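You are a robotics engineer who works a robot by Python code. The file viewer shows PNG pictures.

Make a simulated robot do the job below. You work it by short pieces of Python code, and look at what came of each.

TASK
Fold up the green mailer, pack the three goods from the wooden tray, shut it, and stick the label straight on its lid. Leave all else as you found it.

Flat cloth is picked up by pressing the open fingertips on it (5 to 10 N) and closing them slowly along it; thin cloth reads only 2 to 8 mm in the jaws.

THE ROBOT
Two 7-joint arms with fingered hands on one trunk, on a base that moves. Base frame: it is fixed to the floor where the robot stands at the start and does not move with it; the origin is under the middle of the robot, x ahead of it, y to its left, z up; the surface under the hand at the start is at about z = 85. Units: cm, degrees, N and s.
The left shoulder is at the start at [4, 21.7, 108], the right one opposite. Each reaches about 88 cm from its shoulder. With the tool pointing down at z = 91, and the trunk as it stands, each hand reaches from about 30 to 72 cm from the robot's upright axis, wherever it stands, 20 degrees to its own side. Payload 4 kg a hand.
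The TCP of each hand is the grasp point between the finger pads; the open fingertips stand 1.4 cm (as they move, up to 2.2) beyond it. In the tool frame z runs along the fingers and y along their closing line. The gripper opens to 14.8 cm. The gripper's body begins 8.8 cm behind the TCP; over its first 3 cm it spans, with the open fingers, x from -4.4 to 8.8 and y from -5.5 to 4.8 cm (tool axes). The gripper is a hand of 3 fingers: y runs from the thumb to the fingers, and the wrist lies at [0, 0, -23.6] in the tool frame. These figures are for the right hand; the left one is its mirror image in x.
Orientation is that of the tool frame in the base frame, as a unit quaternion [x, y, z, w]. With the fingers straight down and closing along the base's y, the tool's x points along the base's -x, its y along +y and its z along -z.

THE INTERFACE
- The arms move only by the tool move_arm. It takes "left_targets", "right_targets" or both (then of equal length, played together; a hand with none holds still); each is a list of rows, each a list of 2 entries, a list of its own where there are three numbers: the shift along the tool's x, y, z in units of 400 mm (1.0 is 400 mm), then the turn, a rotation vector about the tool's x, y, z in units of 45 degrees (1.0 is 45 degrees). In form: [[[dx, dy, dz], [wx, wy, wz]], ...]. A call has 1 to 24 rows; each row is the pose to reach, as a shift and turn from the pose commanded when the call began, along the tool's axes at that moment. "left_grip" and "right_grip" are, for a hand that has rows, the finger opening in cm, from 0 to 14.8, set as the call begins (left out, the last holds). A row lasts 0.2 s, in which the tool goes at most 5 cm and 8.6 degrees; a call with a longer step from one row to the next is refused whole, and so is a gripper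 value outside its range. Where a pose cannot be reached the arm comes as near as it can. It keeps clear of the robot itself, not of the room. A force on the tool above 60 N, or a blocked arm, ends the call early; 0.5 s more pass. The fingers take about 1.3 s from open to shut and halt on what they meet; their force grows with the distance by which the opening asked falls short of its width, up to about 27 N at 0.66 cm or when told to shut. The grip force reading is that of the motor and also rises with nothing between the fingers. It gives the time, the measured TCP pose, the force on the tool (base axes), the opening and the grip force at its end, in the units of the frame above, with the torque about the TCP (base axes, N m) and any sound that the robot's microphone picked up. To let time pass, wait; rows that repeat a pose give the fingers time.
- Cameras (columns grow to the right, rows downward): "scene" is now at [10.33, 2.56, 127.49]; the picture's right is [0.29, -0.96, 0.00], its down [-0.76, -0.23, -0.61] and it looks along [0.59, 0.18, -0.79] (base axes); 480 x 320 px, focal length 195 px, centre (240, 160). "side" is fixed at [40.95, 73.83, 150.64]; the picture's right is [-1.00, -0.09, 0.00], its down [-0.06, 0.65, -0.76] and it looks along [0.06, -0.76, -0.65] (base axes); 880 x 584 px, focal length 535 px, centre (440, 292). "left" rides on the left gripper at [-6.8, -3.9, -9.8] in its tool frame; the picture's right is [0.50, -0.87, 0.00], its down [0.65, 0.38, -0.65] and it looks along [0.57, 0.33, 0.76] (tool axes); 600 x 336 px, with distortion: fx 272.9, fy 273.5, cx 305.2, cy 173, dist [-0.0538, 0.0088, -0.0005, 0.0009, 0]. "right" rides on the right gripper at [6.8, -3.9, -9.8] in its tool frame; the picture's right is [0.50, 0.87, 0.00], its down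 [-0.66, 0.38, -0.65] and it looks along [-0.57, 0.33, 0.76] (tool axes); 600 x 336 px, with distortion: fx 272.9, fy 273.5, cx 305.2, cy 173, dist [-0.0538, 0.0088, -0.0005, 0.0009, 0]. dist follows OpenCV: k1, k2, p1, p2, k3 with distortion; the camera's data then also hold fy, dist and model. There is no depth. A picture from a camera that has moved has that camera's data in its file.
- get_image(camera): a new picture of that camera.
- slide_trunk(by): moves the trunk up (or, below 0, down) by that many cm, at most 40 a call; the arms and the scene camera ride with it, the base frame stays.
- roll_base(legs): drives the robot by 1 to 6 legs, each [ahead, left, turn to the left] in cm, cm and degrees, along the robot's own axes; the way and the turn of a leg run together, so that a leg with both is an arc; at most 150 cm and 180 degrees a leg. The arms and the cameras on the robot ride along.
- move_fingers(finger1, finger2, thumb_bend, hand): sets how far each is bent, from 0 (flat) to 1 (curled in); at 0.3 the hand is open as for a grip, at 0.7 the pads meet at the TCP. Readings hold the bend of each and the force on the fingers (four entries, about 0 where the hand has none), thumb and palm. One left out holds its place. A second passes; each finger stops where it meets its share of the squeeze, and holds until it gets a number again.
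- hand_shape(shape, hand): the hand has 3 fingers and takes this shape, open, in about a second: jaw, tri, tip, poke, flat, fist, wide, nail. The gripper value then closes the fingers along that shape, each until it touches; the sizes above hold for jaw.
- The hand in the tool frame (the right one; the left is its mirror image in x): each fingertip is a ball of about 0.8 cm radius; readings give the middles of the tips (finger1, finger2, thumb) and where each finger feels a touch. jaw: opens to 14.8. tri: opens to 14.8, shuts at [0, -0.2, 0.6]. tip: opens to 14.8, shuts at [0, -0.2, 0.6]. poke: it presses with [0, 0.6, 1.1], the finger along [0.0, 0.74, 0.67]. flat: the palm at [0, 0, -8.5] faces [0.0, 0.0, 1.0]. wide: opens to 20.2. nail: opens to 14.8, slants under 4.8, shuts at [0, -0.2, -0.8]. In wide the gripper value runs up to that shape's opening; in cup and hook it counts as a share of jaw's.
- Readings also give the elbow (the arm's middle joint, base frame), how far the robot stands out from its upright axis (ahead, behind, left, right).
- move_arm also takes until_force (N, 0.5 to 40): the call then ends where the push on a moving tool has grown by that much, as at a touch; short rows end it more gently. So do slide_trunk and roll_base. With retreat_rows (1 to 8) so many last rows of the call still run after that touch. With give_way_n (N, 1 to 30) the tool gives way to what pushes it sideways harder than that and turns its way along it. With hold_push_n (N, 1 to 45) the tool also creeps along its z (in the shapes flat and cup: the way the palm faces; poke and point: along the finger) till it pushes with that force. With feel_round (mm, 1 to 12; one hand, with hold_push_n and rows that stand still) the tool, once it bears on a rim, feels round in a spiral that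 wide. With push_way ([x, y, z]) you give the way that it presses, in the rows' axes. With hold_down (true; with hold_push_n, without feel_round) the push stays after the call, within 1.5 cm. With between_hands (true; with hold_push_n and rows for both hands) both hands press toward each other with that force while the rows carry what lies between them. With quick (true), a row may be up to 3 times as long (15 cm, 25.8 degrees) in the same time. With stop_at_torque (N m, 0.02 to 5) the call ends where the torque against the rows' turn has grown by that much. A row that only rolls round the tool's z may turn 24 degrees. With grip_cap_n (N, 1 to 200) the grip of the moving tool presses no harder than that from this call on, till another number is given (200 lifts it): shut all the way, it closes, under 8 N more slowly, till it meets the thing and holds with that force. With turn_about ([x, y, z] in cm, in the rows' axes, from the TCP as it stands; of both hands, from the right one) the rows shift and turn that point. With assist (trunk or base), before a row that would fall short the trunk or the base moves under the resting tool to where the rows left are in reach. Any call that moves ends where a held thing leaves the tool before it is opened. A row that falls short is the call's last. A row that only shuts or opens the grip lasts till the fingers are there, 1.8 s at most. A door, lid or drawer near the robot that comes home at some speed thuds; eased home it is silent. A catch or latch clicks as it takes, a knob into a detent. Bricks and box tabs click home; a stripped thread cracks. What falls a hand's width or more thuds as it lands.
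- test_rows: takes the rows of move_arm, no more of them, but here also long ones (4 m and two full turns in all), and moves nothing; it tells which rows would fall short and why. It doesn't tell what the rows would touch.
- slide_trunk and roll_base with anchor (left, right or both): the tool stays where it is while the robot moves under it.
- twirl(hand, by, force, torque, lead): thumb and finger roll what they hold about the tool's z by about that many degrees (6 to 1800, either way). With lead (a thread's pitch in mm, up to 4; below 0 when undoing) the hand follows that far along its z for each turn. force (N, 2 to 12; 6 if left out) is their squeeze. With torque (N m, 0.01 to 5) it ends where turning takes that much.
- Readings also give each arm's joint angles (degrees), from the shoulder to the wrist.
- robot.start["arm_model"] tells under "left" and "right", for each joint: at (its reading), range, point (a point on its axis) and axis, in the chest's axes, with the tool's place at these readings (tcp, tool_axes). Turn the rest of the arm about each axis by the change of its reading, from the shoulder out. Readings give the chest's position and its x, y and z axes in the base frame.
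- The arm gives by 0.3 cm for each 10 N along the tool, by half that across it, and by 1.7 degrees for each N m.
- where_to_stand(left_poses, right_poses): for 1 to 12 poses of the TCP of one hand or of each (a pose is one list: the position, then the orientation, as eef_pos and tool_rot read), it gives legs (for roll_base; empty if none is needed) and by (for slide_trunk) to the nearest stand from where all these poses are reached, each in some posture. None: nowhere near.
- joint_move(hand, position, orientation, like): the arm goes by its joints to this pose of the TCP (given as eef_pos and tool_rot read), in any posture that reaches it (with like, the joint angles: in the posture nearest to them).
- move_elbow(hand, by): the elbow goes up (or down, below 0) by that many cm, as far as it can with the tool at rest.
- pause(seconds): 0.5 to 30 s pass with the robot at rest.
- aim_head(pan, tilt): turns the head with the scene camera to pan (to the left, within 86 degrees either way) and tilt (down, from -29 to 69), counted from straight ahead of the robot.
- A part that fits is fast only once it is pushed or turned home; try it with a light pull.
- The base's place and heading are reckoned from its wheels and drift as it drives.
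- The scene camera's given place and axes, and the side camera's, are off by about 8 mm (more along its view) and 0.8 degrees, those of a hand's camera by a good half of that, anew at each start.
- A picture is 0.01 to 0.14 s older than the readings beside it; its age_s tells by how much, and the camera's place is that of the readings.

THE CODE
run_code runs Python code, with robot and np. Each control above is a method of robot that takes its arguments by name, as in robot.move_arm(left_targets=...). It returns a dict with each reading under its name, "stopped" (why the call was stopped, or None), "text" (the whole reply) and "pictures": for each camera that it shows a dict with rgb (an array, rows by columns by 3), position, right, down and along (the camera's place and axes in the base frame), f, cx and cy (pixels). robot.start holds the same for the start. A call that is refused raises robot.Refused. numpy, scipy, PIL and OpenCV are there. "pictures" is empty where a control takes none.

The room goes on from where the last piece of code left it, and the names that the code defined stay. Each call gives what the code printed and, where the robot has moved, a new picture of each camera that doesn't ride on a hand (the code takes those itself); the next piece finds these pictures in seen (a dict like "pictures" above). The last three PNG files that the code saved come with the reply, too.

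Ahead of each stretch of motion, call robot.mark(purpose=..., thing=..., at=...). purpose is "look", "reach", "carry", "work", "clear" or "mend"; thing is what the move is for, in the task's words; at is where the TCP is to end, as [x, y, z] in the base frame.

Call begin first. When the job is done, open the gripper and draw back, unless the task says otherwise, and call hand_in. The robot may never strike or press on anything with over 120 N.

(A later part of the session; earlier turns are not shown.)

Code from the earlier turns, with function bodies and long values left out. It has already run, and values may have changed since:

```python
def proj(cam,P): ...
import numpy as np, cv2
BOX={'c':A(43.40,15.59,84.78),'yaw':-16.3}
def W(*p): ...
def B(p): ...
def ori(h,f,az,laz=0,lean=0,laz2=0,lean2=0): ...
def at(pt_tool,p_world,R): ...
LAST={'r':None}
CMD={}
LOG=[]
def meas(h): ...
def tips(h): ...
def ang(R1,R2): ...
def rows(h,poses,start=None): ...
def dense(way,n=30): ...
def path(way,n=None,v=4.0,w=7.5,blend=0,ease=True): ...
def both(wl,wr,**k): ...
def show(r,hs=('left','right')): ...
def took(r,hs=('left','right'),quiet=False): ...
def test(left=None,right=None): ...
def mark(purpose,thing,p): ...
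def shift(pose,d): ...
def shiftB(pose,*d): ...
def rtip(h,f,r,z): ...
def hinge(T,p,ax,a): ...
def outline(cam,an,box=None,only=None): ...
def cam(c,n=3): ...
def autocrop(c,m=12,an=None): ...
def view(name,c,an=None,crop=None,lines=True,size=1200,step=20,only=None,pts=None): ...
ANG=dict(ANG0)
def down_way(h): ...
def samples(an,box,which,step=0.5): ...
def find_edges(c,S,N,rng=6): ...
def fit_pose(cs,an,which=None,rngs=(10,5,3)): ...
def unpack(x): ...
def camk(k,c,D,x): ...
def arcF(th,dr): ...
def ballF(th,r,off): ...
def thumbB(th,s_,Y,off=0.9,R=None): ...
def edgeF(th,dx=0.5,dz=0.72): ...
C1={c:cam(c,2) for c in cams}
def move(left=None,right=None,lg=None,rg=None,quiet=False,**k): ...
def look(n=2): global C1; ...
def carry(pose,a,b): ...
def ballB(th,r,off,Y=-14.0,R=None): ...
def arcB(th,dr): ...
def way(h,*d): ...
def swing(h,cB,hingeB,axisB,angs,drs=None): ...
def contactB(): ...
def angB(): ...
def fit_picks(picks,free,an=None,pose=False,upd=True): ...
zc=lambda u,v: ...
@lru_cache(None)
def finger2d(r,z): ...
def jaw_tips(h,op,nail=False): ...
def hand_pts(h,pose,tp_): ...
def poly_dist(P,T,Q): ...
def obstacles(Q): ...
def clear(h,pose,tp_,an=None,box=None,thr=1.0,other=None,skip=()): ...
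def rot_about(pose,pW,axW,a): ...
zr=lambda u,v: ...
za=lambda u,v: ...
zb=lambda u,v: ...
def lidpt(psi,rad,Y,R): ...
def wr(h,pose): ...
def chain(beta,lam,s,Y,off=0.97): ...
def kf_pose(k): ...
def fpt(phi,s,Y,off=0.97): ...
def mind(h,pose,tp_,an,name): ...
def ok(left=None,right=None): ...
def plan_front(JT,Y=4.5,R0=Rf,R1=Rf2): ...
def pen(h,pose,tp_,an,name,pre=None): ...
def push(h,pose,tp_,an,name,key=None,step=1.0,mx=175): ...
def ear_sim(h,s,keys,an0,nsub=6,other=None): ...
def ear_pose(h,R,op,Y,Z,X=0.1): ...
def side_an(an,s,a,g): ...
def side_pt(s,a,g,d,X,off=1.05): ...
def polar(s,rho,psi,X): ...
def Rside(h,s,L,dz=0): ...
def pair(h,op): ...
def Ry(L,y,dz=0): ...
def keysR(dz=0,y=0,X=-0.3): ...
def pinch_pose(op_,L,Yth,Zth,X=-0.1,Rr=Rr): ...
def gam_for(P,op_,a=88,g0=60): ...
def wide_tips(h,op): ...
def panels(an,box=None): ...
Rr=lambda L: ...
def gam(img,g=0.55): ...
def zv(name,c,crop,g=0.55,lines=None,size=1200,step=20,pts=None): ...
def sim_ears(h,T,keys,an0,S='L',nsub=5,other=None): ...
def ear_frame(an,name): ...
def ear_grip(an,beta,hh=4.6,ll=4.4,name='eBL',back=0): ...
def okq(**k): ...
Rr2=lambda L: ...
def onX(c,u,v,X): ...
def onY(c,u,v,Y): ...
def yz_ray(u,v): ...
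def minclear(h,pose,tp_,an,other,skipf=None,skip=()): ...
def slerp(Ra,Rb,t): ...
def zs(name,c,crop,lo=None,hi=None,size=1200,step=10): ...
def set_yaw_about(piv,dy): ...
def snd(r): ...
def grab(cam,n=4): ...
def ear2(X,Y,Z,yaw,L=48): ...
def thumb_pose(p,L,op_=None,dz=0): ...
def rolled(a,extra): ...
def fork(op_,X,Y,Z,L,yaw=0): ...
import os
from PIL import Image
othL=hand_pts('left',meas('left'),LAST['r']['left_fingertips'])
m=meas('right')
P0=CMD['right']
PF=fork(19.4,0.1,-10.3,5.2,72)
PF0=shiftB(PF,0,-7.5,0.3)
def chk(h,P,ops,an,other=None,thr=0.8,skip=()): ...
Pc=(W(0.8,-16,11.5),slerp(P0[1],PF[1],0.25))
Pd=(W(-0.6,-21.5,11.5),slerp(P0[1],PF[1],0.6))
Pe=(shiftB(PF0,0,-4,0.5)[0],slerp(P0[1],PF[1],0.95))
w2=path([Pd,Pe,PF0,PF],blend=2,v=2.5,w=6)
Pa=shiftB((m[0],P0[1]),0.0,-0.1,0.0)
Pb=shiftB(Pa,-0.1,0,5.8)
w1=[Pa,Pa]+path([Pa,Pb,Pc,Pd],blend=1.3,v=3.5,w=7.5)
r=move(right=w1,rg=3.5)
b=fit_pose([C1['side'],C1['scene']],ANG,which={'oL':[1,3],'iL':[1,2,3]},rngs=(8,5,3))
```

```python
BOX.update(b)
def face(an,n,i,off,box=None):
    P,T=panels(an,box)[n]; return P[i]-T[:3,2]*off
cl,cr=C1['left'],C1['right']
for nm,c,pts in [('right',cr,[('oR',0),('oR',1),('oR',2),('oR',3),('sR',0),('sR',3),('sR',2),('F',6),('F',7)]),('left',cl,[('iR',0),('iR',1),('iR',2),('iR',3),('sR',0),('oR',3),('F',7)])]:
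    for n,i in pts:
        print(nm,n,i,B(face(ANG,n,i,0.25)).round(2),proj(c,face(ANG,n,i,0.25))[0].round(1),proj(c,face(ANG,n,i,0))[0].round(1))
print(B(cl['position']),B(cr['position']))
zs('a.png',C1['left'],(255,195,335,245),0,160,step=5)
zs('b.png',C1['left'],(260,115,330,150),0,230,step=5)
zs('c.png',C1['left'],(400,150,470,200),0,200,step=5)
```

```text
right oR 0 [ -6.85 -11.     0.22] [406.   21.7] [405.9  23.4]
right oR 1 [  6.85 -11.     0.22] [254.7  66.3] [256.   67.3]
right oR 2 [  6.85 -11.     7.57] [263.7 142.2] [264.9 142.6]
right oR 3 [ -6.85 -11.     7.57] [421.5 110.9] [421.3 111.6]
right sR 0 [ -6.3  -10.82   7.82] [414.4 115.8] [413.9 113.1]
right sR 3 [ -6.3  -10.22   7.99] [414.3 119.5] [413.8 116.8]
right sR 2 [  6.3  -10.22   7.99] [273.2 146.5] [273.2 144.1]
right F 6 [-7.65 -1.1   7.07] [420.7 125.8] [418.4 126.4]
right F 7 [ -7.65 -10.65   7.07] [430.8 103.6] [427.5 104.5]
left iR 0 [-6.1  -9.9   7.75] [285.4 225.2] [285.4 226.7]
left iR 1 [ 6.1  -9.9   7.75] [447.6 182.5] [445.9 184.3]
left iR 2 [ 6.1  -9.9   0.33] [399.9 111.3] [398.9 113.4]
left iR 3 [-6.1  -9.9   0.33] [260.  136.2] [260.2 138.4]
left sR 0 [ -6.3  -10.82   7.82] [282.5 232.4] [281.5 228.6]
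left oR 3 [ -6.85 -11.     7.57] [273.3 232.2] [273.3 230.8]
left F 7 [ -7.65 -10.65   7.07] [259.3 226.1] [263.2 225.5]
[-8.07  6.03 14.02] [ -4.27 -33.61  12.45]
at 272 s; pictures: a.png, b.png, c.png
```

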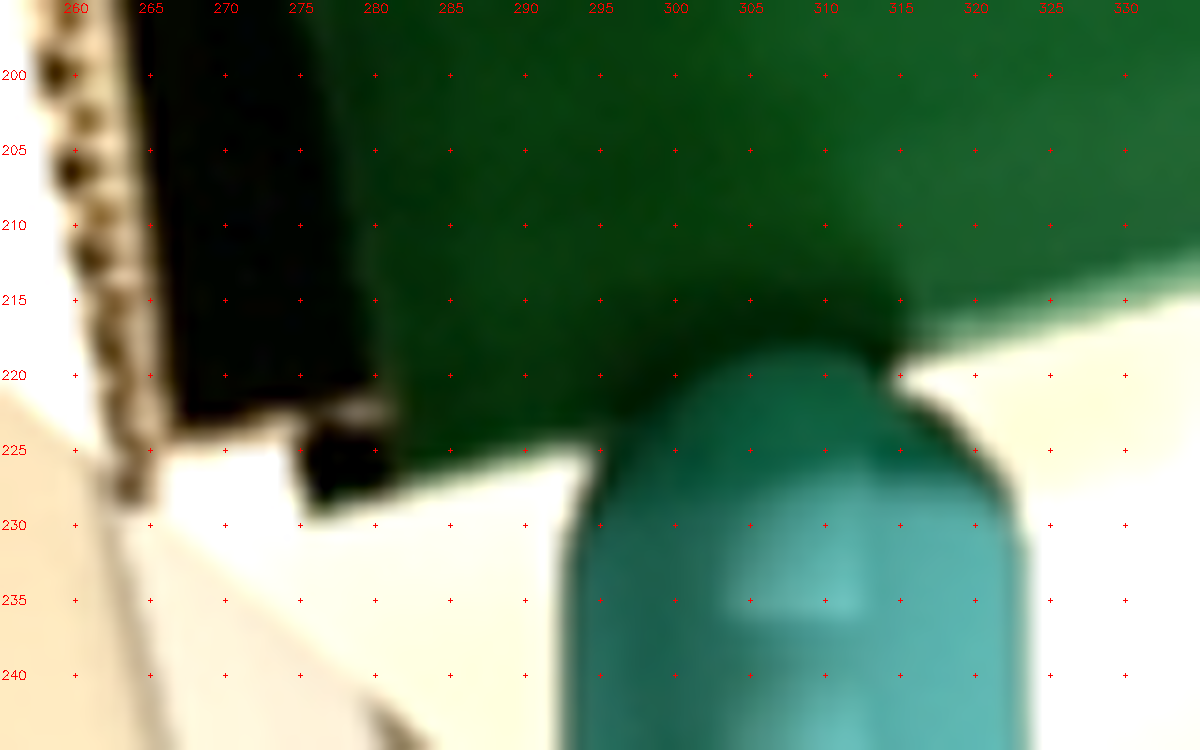

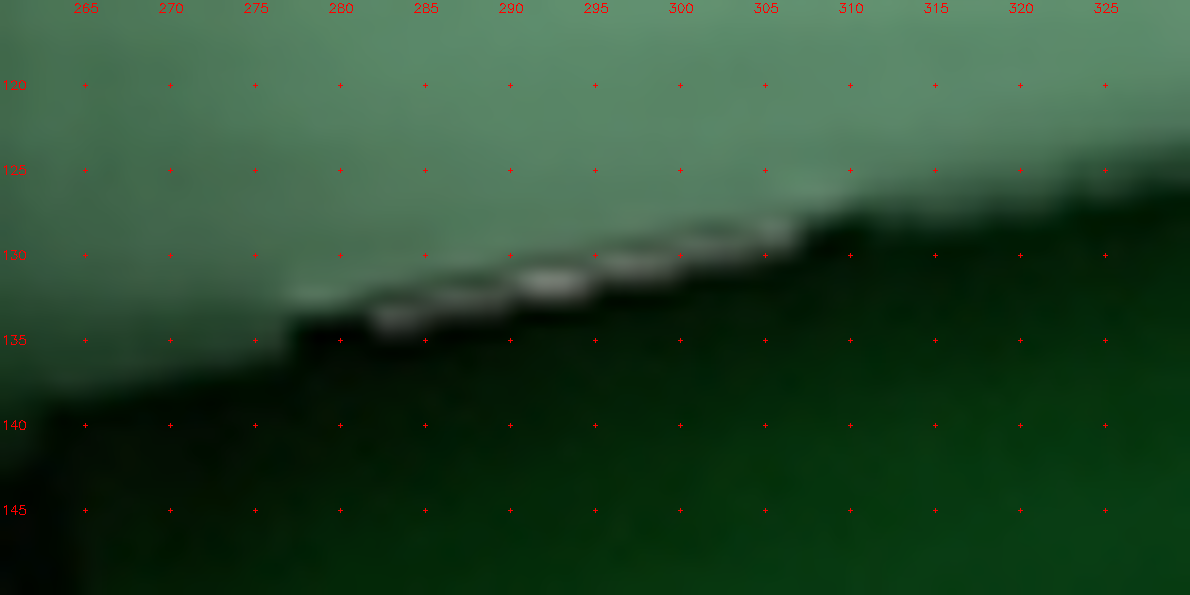

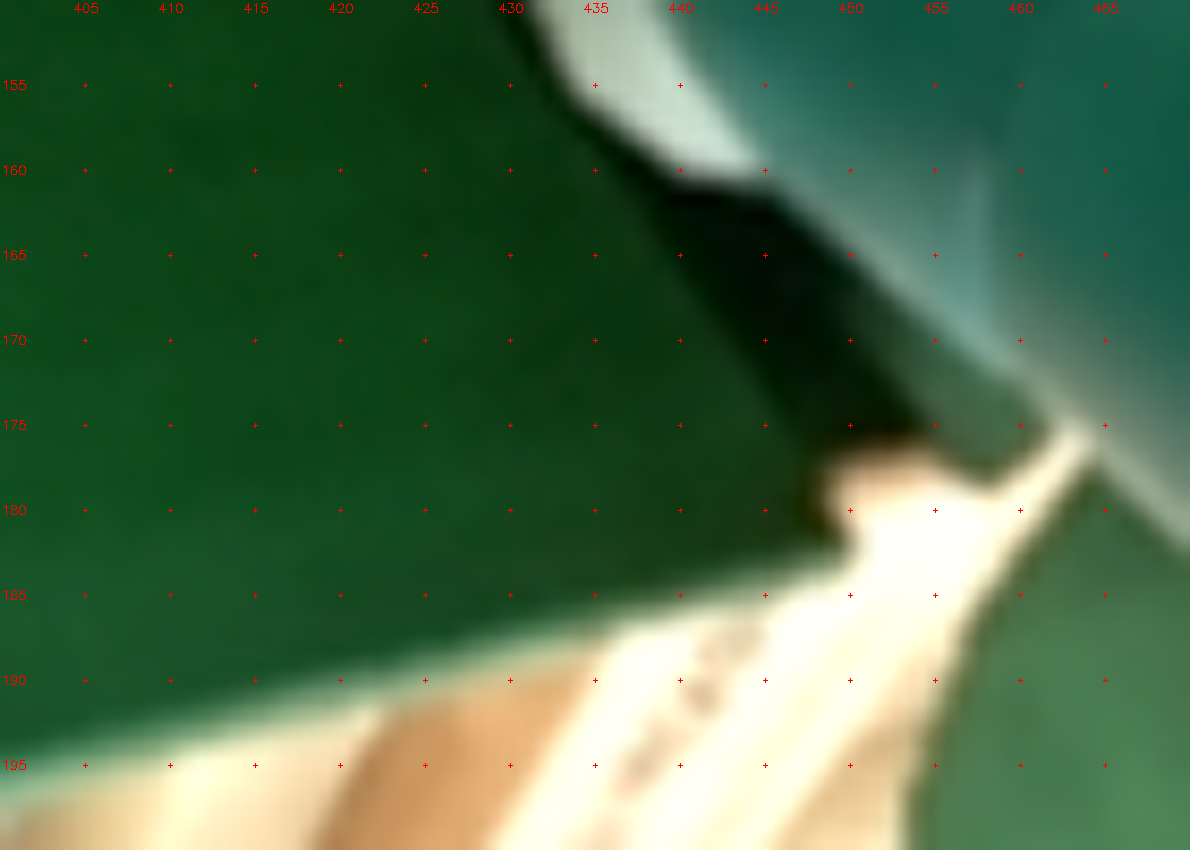

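```python
othL=hand_pts('left',meas('left'),LAST['r']['left_fingertips'])
PF=fork(19.6,0.1,-10.0,5.2,72)
PF0=shiftB(PF,0,-7.5,0.3)
Pe=(shiftB(PF0,0,-4,0.5)[0],slerp(P0[1],PF[1],0.95))
w2=path([CMD['right'],Pe,PF0,PF],blend=2,v=2.2,w=5)
chk('right',w2,[min(19.6,3.4+2.0*(i+1)) for i in range(len(w2))],ANG,othL)
print(ok(right=w2))
mark('reach','green mailer back wall',PF[0])
r=move(right=w2,rg=19.6); snd(r)
look(3)
zs('a.png',C1['left'],(250,95,420,160),0,200)
zv('b.png',C1['left'],(0,0,600,336),0.6,None)
zv('c.png',C1['right'],(0,0,600,336),0.6,None)
```

```text
0 [ -0.4 -21.5  11.4] 5.4 wr 38.8 
1 [ -0.3 -21.1  11.3] 7.4 wr 39.1 
2 [ -0.2 -20.6  11.2] 9.4 wr 39.6 
3 [ -0.1 -20.1  11.1] 11.4 wr 40.2 
4 [ -0.  -19.6  10.9] 13.4 wr 40.8 
5 [  0.1 -18.9  10.8] 15.4 wr 41.6 
6 [  0.1 -17.   10.5] 17.4 wr 42.0 
7 [  0.1 -14.9  10.3] 19.4 wr 41.9 
8 [  0.1 -12.8  10.2] 19.6 wr 41.8 
9 [  0.1 -10.7  10.1] 19.6 wr 41.7 
10 [ 0.1 -8.6 10. ] 19.6 wr 41.6 
11 [ 0.1 -7.5  9.9] 19.6 wr 41.7 f0_dist/F 0.4 f2_dist/Bk 0.4 f0_dist/eFR 0.4 f2_dist/eBR 0.5 f2_mid/dR 0.6 f0_mid/F 0.7 f2_mid/Bk 0.7 f0_dist/oR 0.7
OK
t 275.2 stopped: None
  right tcpB [ 0.14 -7.49 10.02] F_B [-0.27  0.76  0.2 ] open 19.55 gf 0.0 ff [0.0, 0.0, 0.0, 0.0, 0.0, 0.0] q [56.3, 50.4, -49.4, 112.9, -83.4, 52.3, 71.0]
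     tipsB [[-8.89, -10.02, 5.2], [0.13, -5.12, 20.32], [9.32, -10.19, 5.38]]
  + left_touch : [None, [4.85, 3.35, 1.33], None]
  + right joints allow a turn about the tool's z of : [100.0, -240.0]
   right err [ 0.04 -0.03  0.07] 0.4 elbow [16.06, -39.32, 93.83]
['t: 275.2']
at 275 s; pictures: scene, side, a.png, b.png, c.png
```

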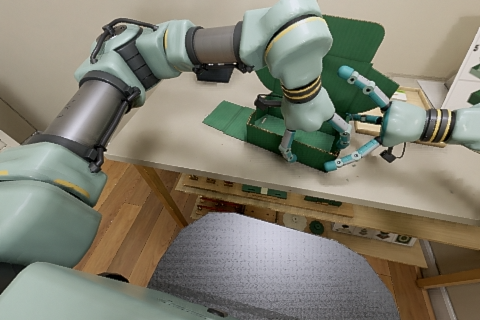

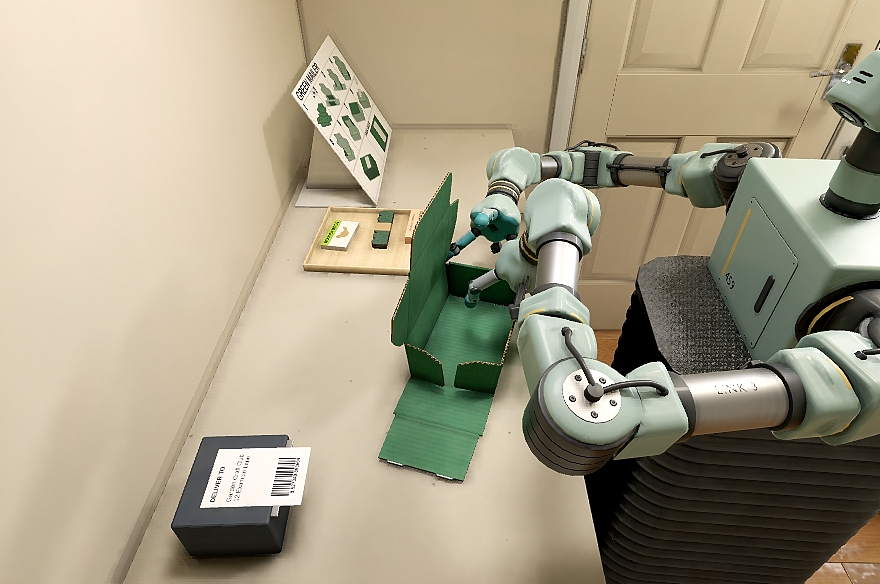

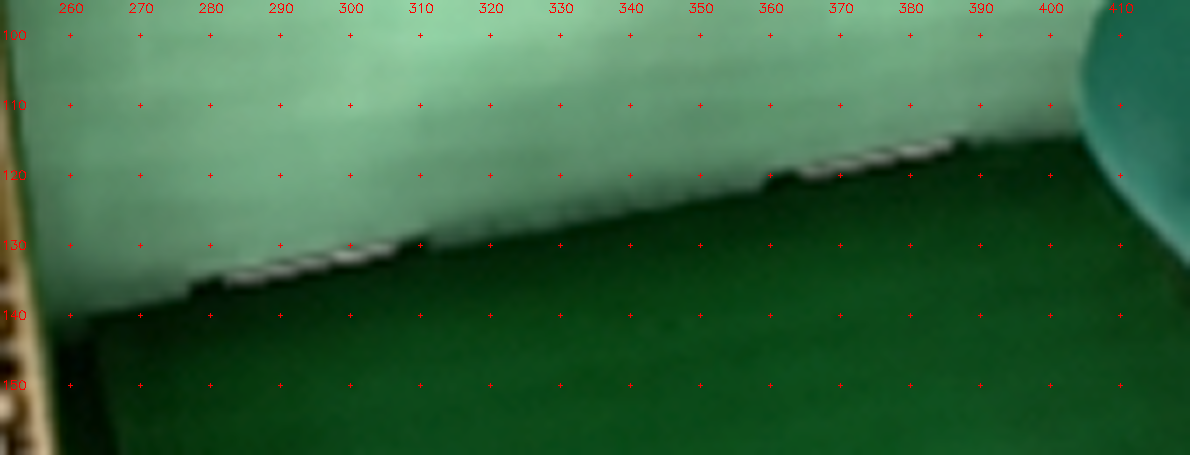

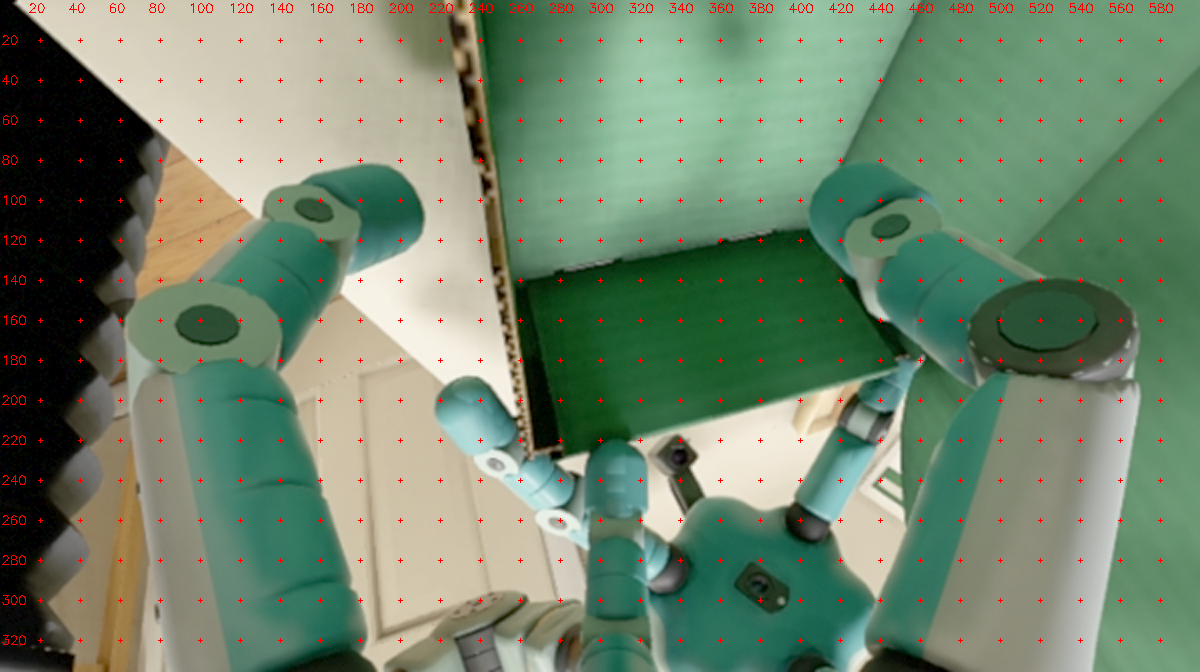

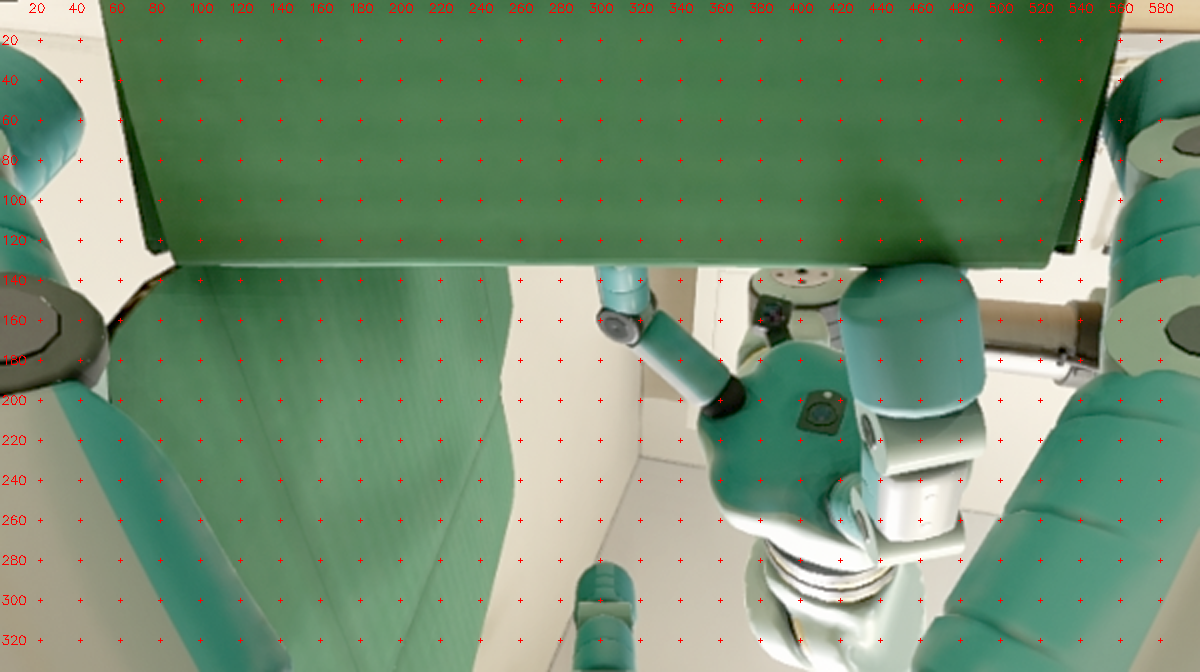

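```python
Pk=shiftB(PF,-1.9,0,0)
mark('work','green mailer back wall',Pk[0])
r=move(right=path([CMD['right'],Pk],n=7,ease=False),until_force=7); snd(r); show(r,('left',))
look(3)
zs('a.png',C1['left'],(250,95,420,160),0,200)
zv('b.png',C1['left'],(0,0,600,336),0.6,None)
zv('c.png',C1['right'],(0,0,600,336),0.6,None)
```

```text
t 277.2 stopped: None
  right tcpB [-1.68 -7.23 10.01] F_B [2.29 0.31 0.2 ] open 19.69 gf 0.0 ff [0.0, 0.0, 0.0, 0.0, 2.5, 0.1] q [55.5, 51.7, -49.5, 117.2, -85.4, 50.2, 75.1]
     tipsB [[-10.69, -9.75, 5.14], [-1.73, -4.86, 20.31], [7.61, -9.9, 5.27]]
  + left_touch : [None, [4.91, 3.32, 1.29], None]
  + right_touch : [None, None, [0.12, -9.98, -1.67]]
  + right joints allow a turn about the tool's z of : [100.0, -240.0]
   right err [0.12 0.23 0.06] 0.6 elbow [15.63, -39.91, 93.79]
['t: 277.2']
t 277.2 stopped: None
  left tcpB [-4.82 -4.61  7.11] F_B [-0.68  0.77 21.6 ] open 10.0 gf 0.0 ff [0.0, 22.1, 0.0, 0.0, 0.0, 0.0] q [92.0, 20.5, -77.0, 115.9, -129.0, 99.7, 84.6]
     tipsB [[-9.38, -2.49, 4.28], [-4.7, -10.36, 8.21], [0.1, -1.63, 7.2]]
  + left_touch : [None, [4.91, 3.32, 1.29], None]
  + right_touch : [None, None, [0.12, -9.98, -1.67]]
  + right joints allow a turn about the tool's z of : [100.0, -240.0]
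at 277 s; pictures: scene, side, a.png, b.png, c.png
```

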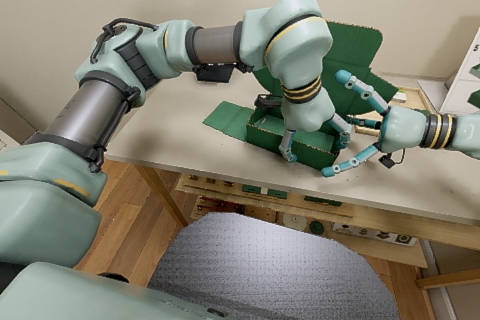

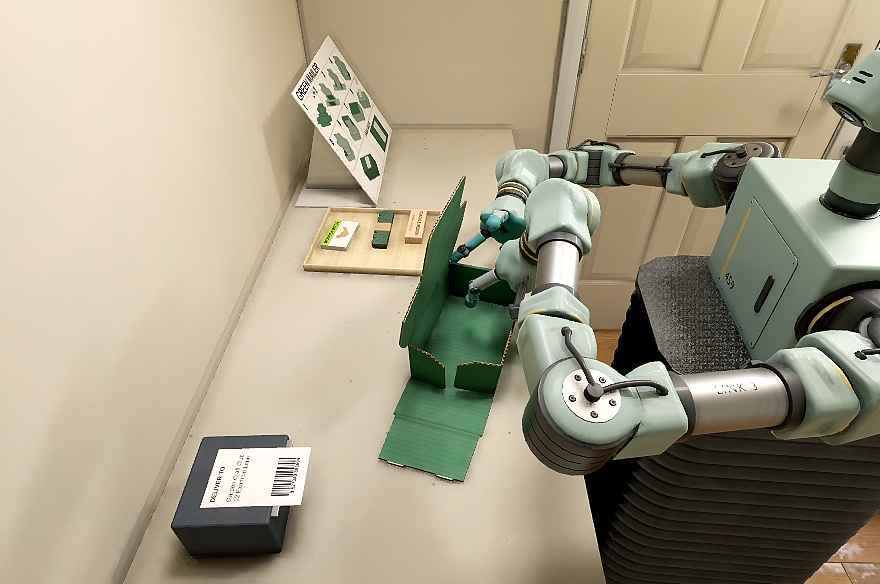

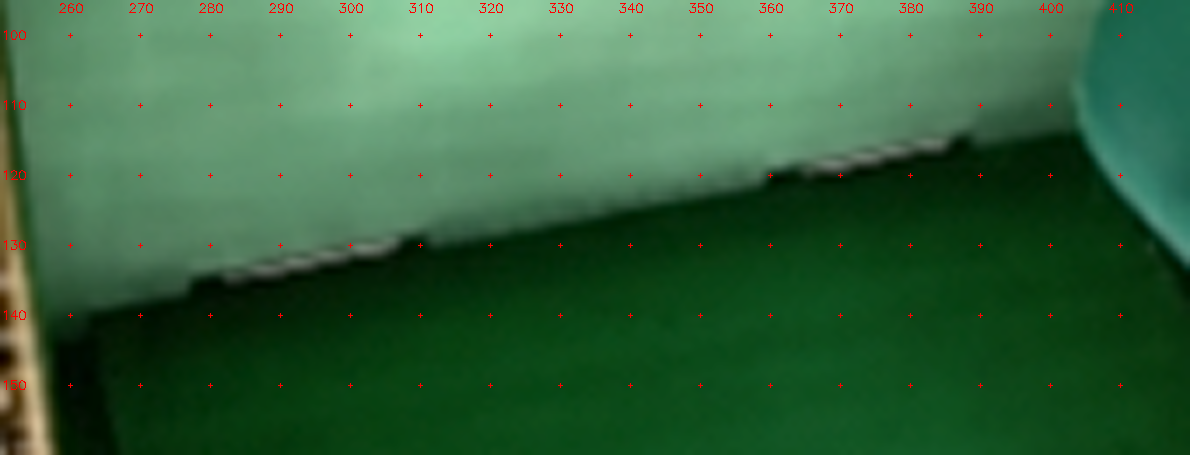

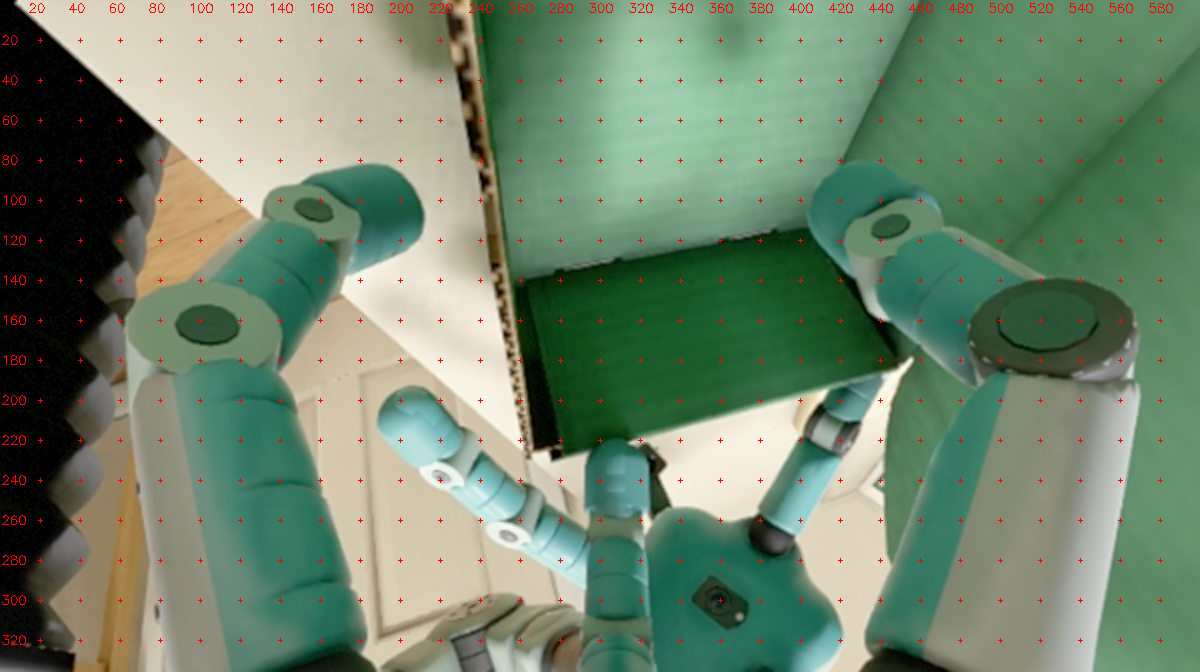

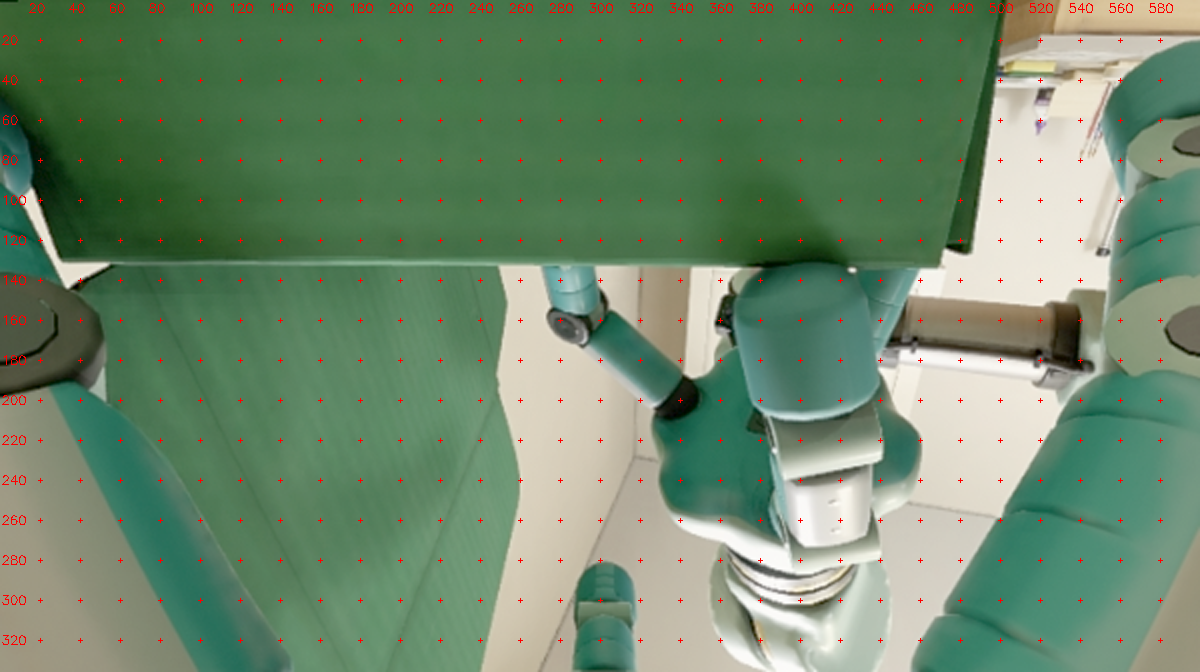

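```python
cr=C1['right']; print(B(cr['position']))
for nm,uv,Y in [('outer top front',(468,133),-10.9),('outer top back',(31,130),-10.9),('ear top',(485,126),-10.7),('ear top2',(474,124),-10.7)]:
    print(nm,onY(cr,*uv,Y))
mL=meas('left'); print('touch',B(mL[0]+mL[1]@np.array(LAST['r']['left_touch'][1])))
mR=meas('right'); print('touchR',B(mR[0]+mR[1]@np.array(LAST['r']['right_touch'][2])))
zs('a.png',cr,(400,100,500,150),0,255,step=5)
zs('b.png',cr,(10,100,110,150),0,255,step=5)
othL=hand_pts('left',meas('left'),LAST['r']['left_fingertips'])
an2=dict(ANG); an2.update(F=90,Bk=90)
for op_ in (16.4,16,15.6):
    P=fork(op_,0.0,-9.6,5.2,72); print(op_,B(P[0]),B(P[0]+np.array(wide_tips('right',op_))@P[1].T).round(2).tolist(),clear('right',P,wide_tips('right',op_),an2,thr=1.2,other=othL))
```

```text
[ -1.59 -18.86   5.25]
outer top front [ -6.66 -10.9    7.33]
outer top back [  6.82 -10.9    7.31]
ear top [ -7.28 -10.7    7.15]
ear top2 [ -6.91 -10.7    7.09]
touch [ -4.89 -10.66   7.53]
touchR [  6.95 -10.35   5.73]
16.4 [ 0.   -8.43  9.55] [[-7.79, -9.6, 5.2], [0.0, -5.43, 18.04], [7.79, -9.6, 5.2]] f0_dist/oR -0.4 f2_dist/oR -0.4 f0_dist/F -0.2 f2_dist/Bk -0.2 f0_dist/eFR -0.2 f2_dist/eBR -0.2 f2_tip/Bk 0.1 f0_tip/F 0.1 f0_mid/oR 0.4 f2_mid/oR 0.4 f0_tip/eFR 0.4 f2_tip/eBR 0.4 f0_mid/F 0.5 f2_mid/Bk 0.5 f2_dist/iR 0.5 f0_dist/iR 0.5 f0_tip/oR 0.5 f2_tip/oR 0.5 f2_mid/eBR 0.6 f0_mid/eFR 0.6 palm/dR 0.8 f2_mid/dR 0.8 f0_tip/iR 0.8 f2_tip/iR 0.8 f2_mid/sR 0.8 f0_mid/sR 0.8 f2_dist/sR 0.9 f0_dist/sR 0.9 f2_prox/dR 0.9 f2_dist/lid 1.1 f0_mid/iR 1.1 f2_mid/iR 1.1 f2_dist/dR 1.1
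16 [-0.   -8.57  9.49] [[-7.62, -9.6, 5.2], [0.0, -5.52, 17.75], [7.62, -9.6, 5.2]] f0_dist/oR -0.5 f2_dist/oR -0.5 f0_dist/F -0.4 f2_dist/Bk -0.4 f2_dist/eBR -0.3 f0_dist/eFR -0.3 f2_tip/Bk -0.1 f0_tip/F -0.1 f0_tip/eFR 0.3 f2_tip/eBR 0.3 f0_dist/iR 0.4 f2_dist/iR 0.4 f0_mid/oR 0.4 f2_mid/oR 0.4 f0_tip/oR 0.4 f2_tip/oR 0.4 f2_mid/Bk 0.5 f0_mid/F 0.5 f2_mid/eBR 0.6 f0_mid/eFR 0.6 f0_tip/iR 0.6 f2_tip/iR 0.6 f2_mid/sR 0.8 f0_mid/sR 0.8 palm/dR 0.8 f2_mid/dR 0.8 f2_dist/sR 0.9 f0_dist/sR 0.9 f2_prox/dR 1.0 f2_dist/lid 1.1 f0_mid/iR 1.1 f2_mid/iR 1.1 f2_dist/dR 1.1
15.6 [-0.   -8.7   9.43] [[-7.45, -9.6, 5.2], [0.0, -5.61, 17.47], [7.45, -9.6, 5.2]] f0_dist/oR -0.6 f2_dist/oR -0.6 f2_dist/Bk -0.5 f0_dist/F -0.5 f2_dist/eBR -0.5 f0_dist/eFR -0.5 f0_tip/F -0.3 f2_tip/Bk -0.3 f0_tip/eFR 0.2 f2_tip/eBR 0.2 f0_dist/iR 0.2 f2_dist/iR 0.2 f2_tip/oR 0.3 f0_tip/oR 0.3 f0_mid/oR 0.4 f2_mid/oR 0.4 f2_tip/iR 0.5 f0_tip/iR 0.5 f0_mid/F 0.5 f2_mid/Bk 0.5 f2_mid/eBR 0.6 f0_mid/eFR 0.6 f0_mid/sR 0.8 f2_mid/sR 0.8 f2_dist/sR 0.8 f0_dist/sR 0.8 f2_mid/dR 0.9 palm/dR 0.9 f2_dist/lid 1.1 f2_mid/iR 1.1 f0_mid/iR 1.1 f2_dist/dR 1.1 f2_prox/dR 1.1
at 277 s; pictures: a.png, b.png
```

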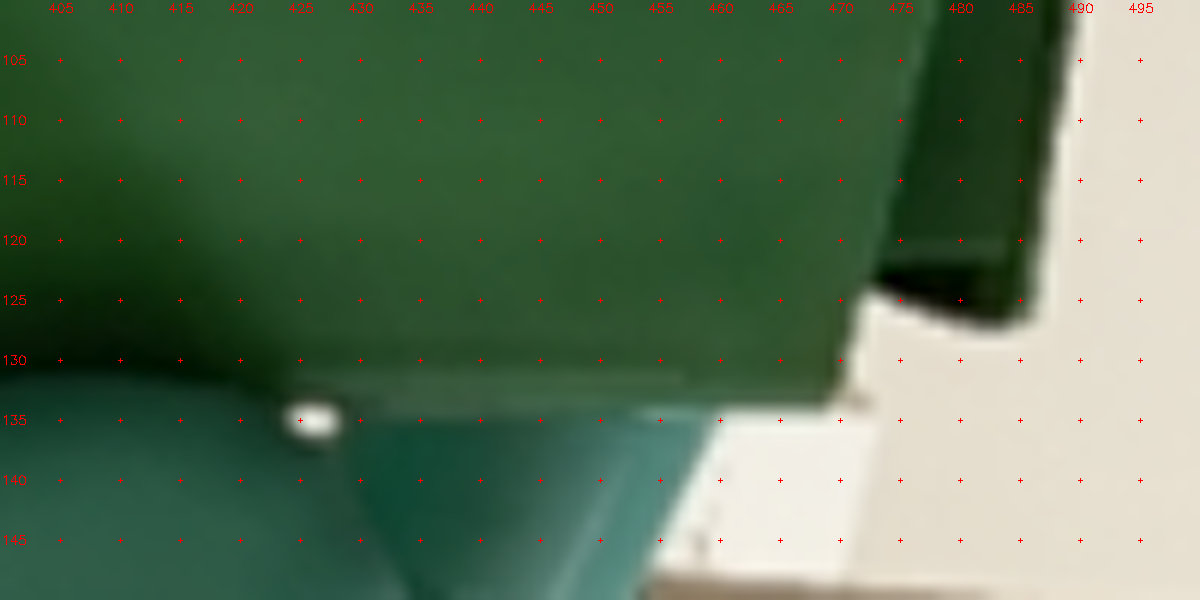

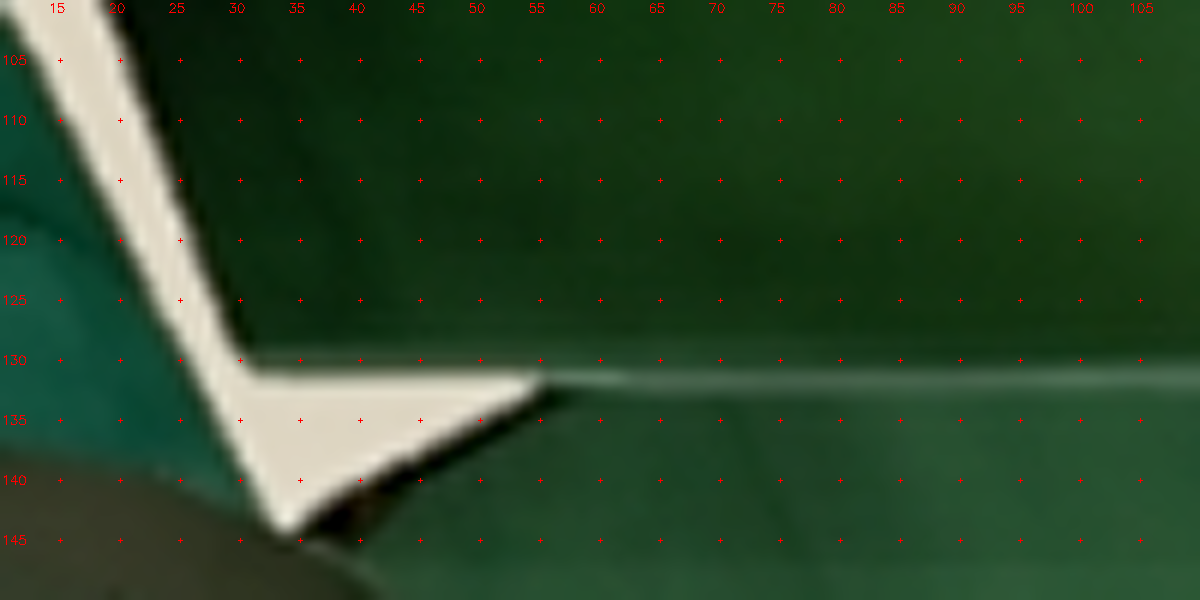

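```python
fs=sorted(os.listdir('/workdir/runs/start0/pics')); print(len(fs),fs[:10],fs[-30:])
keys=set()
for l in LOG: keys|=set(l.keys())
print(sorted(keys-set(robot.start.keys())))
for l in LOG[-32:]:
    print(l['t'],l['stopped'],'L',l['left_opening'],np.round(l['left_ft_force'],1),'R',l['right_opening'],np.round(l['right_ft_force'],1),l['right_gripper_force'])
```

```text
2876 ['000_left.json', '000_left.png', '000_right.json', '000_right.png', '000_scene.json', '000_scene.png', '000_side.json', '000_side.png', '001_scene.json', '001_scene.png'] ['985_side.json', '985_side.png', '986_left.json', '986_left.png', '987_left.json', '987_left.png', '988_right.json', '988_right.png', '989_right.json', '989_right.png', '990_scene.json', '990_scene.png', '990_side.json', '990_side.png', '992_scene.json', '992_scene.png', '993_scene.json', '993_scene.png', '994_side.json', '994_side.png', '995_side.json', '995_side.png', '996_left.json', '996_left.png', '997_left.json', '997_left.png', '998_right.json', '998_right.png', '999_right.json', '999_right.png']
["left joints allow a turn about the tool's z of", 'left_mean force', 'left_still pressing with', 'left_touch', 'right hand out of reach, approached as far as the arm can', "right joints allow a turn about the tool's z of", 'right_mean force', 'right_still pressing with', 'right_touch', 'stopped in row 2 (right hand)', 'stopped in row 3 (left hand)', 'stopped in row 3 (right hand)', 'stopped in row 4 (left hand)', 'stopped in row 4 (right hand)', 'stopped in row 5 (left hand)', 'stopped in row 5 (right hand)', 'stopped in row 6 (right hand)', 'stopped in row 7 (left hand)', 'stopped in row 7 (right hand)']
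211.1 None L 0.24 [1.1 1.7 3.7] R 3.06 [0.7 0.5 1.3] 2.4
213.1 stopped in row 3 (right hand): the force on the tool changed by as much as was asked; the commanded pose now lies on the row's line, as far along as the tool got L 0.24 [0.1 1.8 2.2] R 2.09 [0.5 1.1 3.1] 12.0
214.6 None L 0.24 [1.  0.9 1. ] R 2.06 [ 1.3  0.3 17. ] 26.9
216.4 None L 0.24 [ 2.2 -0.2  1.3] R 2.19 [-2.1 -6.7 36.5] 26.7
217.8 None L 4.01 [0.2 0.8 0.5] R 2.06 [ 0.3 -0.2  9.9] 26.5
221.1 None L 10.97 [-1.   0.6  0.2] R 2.07 [ 0.7  0.1 10.2] 27.1
223.8 None L 11.12 [-0.1  3.1 15.3] R 2.03 [-1.3 -2.2  9.6] 14.2
225.9 None L 11.31 [ 0.4 -2.2 26.3] R 2.03 [1.2 1.7 9.3] 14.4
227.2 None L 10.16 [-0.6 -7.1 11.7] R 1.98 [-1.6  1.9  7.1] 13.7
228.8 None L 10.79 [ 0.6 -1.   0.1] R 1.26 [ 1.  -0.3  1.2] 2.3
230.1 None L 11.04 [-0.7 -0.3 -1. ] R 2.72 [ 0.5  0.4 -0.6] 0.1
232.0 None L 11.04 [ 0.  -0.4  3.6] R 2.74 [-0.3 -0.2 -1.4] 0.0
233.4 None L 11.03 [-1.1 -2.4  5.7] R 1.84 [ 0.1  2.3 -0.4] 0.1
234.5 None L 10.95 [ 0.8 -2.6  6.6] R 1.59 [-0.2  3.2 -1. ] 7.4
236.1 None L 11.11 [-0.2 -0.3 20.1] R 1.4 [-0.1  1.3 -0.7] 7.6
238.4 None L 10.75 [ 0.3 -0.5  0.7] R 1.38 [0.2 0.5 0. ] 7.5
241.0 None L 7.4 [0.2 0.8 0.7] R 1.48 [ 0.7  0.2 -0.4] 22.0
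243.3 None L 7.49 [-1.3  0.8  0.3] R 1.53 [-2.6 -0.5 11.9] 21.7
245.5 None L 7.35 [1.1 1.  0.4] R 1.6 [-2.8 -1.4 17.4] 22.0
247.0 stopped in row 5 (left hand): the held thing left the tool; the commanded pose is now the measured one L 4.13 [-0.3  0.4  0.5] R 1.59 [-0.9  1.4  4.4] 21.7
250.5 None L 4.65 [0.7 1.2 0.6] R 1.59 [-0.7  1.7 17.3] 21.9
253.3 None L 4.63 [ 0.   0.4 -0.4] R 1.52 [-0.6 -3.2  6. ] 22.1
254.5 None L 4.61 [ 0.2  0.3 -0.8] R 7.01 [ 0.4 -0.6  0.3] 0.0
256.3 None L 4.5 [-0.4  0.3 -0.2] R 1.96 [ 0.7 -0.3  1.3] 2.0
258.7 None L 4.69 [ 0.   0.6 -0.7] R 2.31 [-0.2  0.9  0.7] 0.3
262.6 None L 9.81 [ 0.  -0.2  0.7] R 2.32 [-0.4  0.1  0.4] 0.2
264.2 None L 10.02 [ 0.  -0.1  4.8] R 2.32 [ 0.3 -0.3  1. ] 0.2
266.6 None L 10.11 [-0.7 -1.6  9. ] R 1.69 [3.6 2.8 5.3] 9.9
268.4 None L 10.16 [-0.5 -1.2 19.6] R 1.5 [-0.4 -1.4  4.3] 6.2
272.2 None L 9.91 [-0.7 -0.6 22.6] R 3.42 [-0.2 -0.3  0.8] 0.0
275.2 None L 10.03 [ 0.1  1.  21.2] R 19.55 [-0.1  0.8  0.2] 0.0
277.2 None L 10.0 [-0.5  0.9 21.6] R 19.69 [ 2.3 -0.2  0.2] 0.0
at 277 s; pictures: none, as the robot has not moved
```

```python
import json,re
d='/workdir/runs/start0/pics/'
print(open(d+'996_left.json').read()[:900])
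idx=sorted([(int(f.split('_')[0]),f) for f in fs if f.endswith('left.json')])
last=None
for i,f in idx[-120:]:
    j=json.load(open(d+f)); p=tuple(np.round(j['position'],1))
    if p!=last: print(i,f,p,j.get('t'))
    last=p
```

```text
{"position": [36.09, 34.07, 94.0], "right": [0.7775, 0.5535, 0.2985], "down": [-0.0741, -0.3907, 0.9175], "along": [0.6245, -0.7356, -0.2628], "f": 272.9, "cx": 305.2, "cy": 173.0, "fy": 273.5, "dist": [-0.0538, 0.0088, -0.0005, 0.0009, 0], "model": "radial", "age_s": 0.095}
1195 1195_left.json (np.float64(34.7), np.float64(27.4), np.float64(99.7)) None
1220 1220_left.json (np.float64(34.8), np.float64(27.7), np.float64(98.8)) None
1267 1267_left.json (np.float64(35.3), np.float64(30.3), np.float64(104.3)) None
1283 1283_left.json (np.float64(35.8), np.float64(38.8), np.float64(98.6)) None
1295 1295_left.json (np.float64(43.9), np.float64(34.7), np.float64(90.3)) None
1303 1303_left.json (np.float64(45.4), np.float64(27.2), np.float64(89.9)) None
1313 1313_left.json (np.float64(46.8), np.float64(33.8), np.float64(90.5)) None
1323 1323_left.json (np.float64(42.6), np.float64(47.0), np.float64(92.2)) None
1333 1333_left.json (np.float64(41.6), np.float64(42.3), np.float64(93.9)) None
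1345 1345_left.json (np.float64(41.7), np.float64(42.3), np.float64(93.9)) None
1375 1375_left.json (np.float64(34.7), np.float64(16.3), np.float64(101.6)) None
1383 1383_left.json (np.float64(34.9), np.float64(15.8), np.float64(99.5)) None
1393 1393_left.json (np.float64(34.9), np.float64(15.9), np.float64(99.4)) None
1427 1427_left.json (np.float64(34.9), np.float64(16.0), np.float64(98.7)) None
1507 1507_left.json (np.float64(34.8), np.float64(16.0), np.float64(98.8)) None
1542 1542_left.json (np.float64(34.8), np.float64(16.2), np.float64(98.6)) None
at 277 s; pictures: none, as the robot has not moved
```

```python
from PIL import ImageDraw
ims=[]
for i in (1195,1220,1267,1283,1303,1383):
    im=Image.open(d+'%d_left.png'%i).convert('RGB'); a=(np.array(im)/255.)**0.6*255; im=Image.fromarray(a.astype(np.uint8)); ImageDraw.Draw(im).text((5,5),str(i),fill=(255,0,0)); ims.append(im)
M=Image.new('RGB',(1200,336*3))
for k,im in enumerate(ims): M.paste(im,((k%2)*600,(k//2)*336))
M.save('a.png')
idx2=[(i,f) for i,f in idx if 1000<i<1300]
last=None
for i,f in idx2:
    j=json.load(open(d+f)); p=tuple(np.round(j['position'],1).tolist())
    if p!=last: print(i,p)
    last=p
```

```text
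1010 (36.0, 34.1, 94.1)
1020 (36.0, 34.2, 94.1)
1043 (35.9, 34.2, 94.1)
1075 (32.9, 26.4, 101.6)
1095 (33.2, 26.2, 99.4)
1107 (33.3, 27.1, 98.6)
1120 (33.2, 26.1, 100.1)
1163 (34.3, 26.9, 101.0)
1186 (34.7, 27.4, 99.6)
1188 (34.7, 27.4, 99.7)
1220 (34.8, 27.7, 98.8)
1267 (35.3, 30.3, 104.3)
1283 (35.8, 38.8, 98.6)
1295 (43.9, 34.7, 90.3)
at 277 s; pictures: a.png
```

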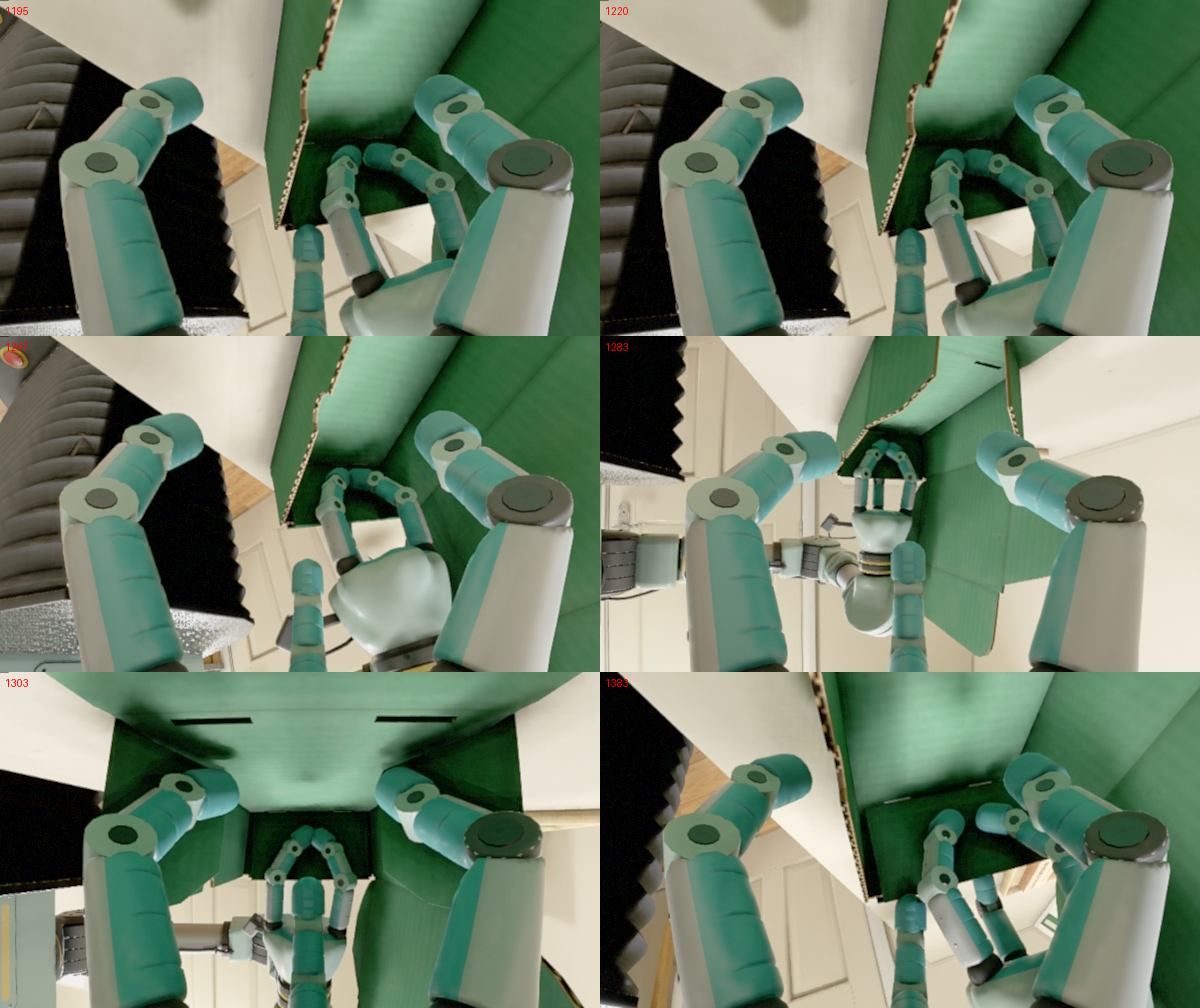

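```python
def loadavg(i0,cam_='left',n=6):
    ids=[i for i,f in sorted([(int(f.split('_')[0]),f) for f in fs if f.endswith(cam_+'.json')]) if i>=i0]
    p0=np.array(json.load(open(d+'%03d_%s.json'%(ids[0],cam_)))['position']); out=[]
    for i in ids[:n]:
        if np.linalg.norm(np.array(json.load(open(d+'%03d_%s.json'%(i,cam_)))['position'])-p0)<0.02: out.append(np.array(Image.open(d+'%03d_%s.png'%(i,cam_)).convert('RGB'),float))
    return np.mean(out,0),len(out)
tiles=[]
for i,crop in ((1195,(295,125,425,165)),(1220,(295,125,425,165)),(1267,(290,115,420,155)),(1303,(245,125,375,165)),(1383,(255,100,385,140)),(1542,(265,105,395,145))):
    a,n=loadavg(i); a=(np.clip(a/160,0,1))**0.5*255
    im=Image.fromarray(a.astype(np.uint8)).crop(crop).resize((130*7,40*7),Image.BICUBIC); ImageDraw.Draw(im).text((5,5),'%d n=%d'%(i,n),fill=(255,0,0)); tiles.append(im)
for nm,ts in (('a.png',tiles[:3]),('b.png',tiles[3:])):
    M=Image.new('RGB',(910,280*3))
    for k,im in enumerate(ts): M.paste(im,(0,k*280))
    M.save(nm)
```

```text
at 277 s; pictures: a.png, b.png
```

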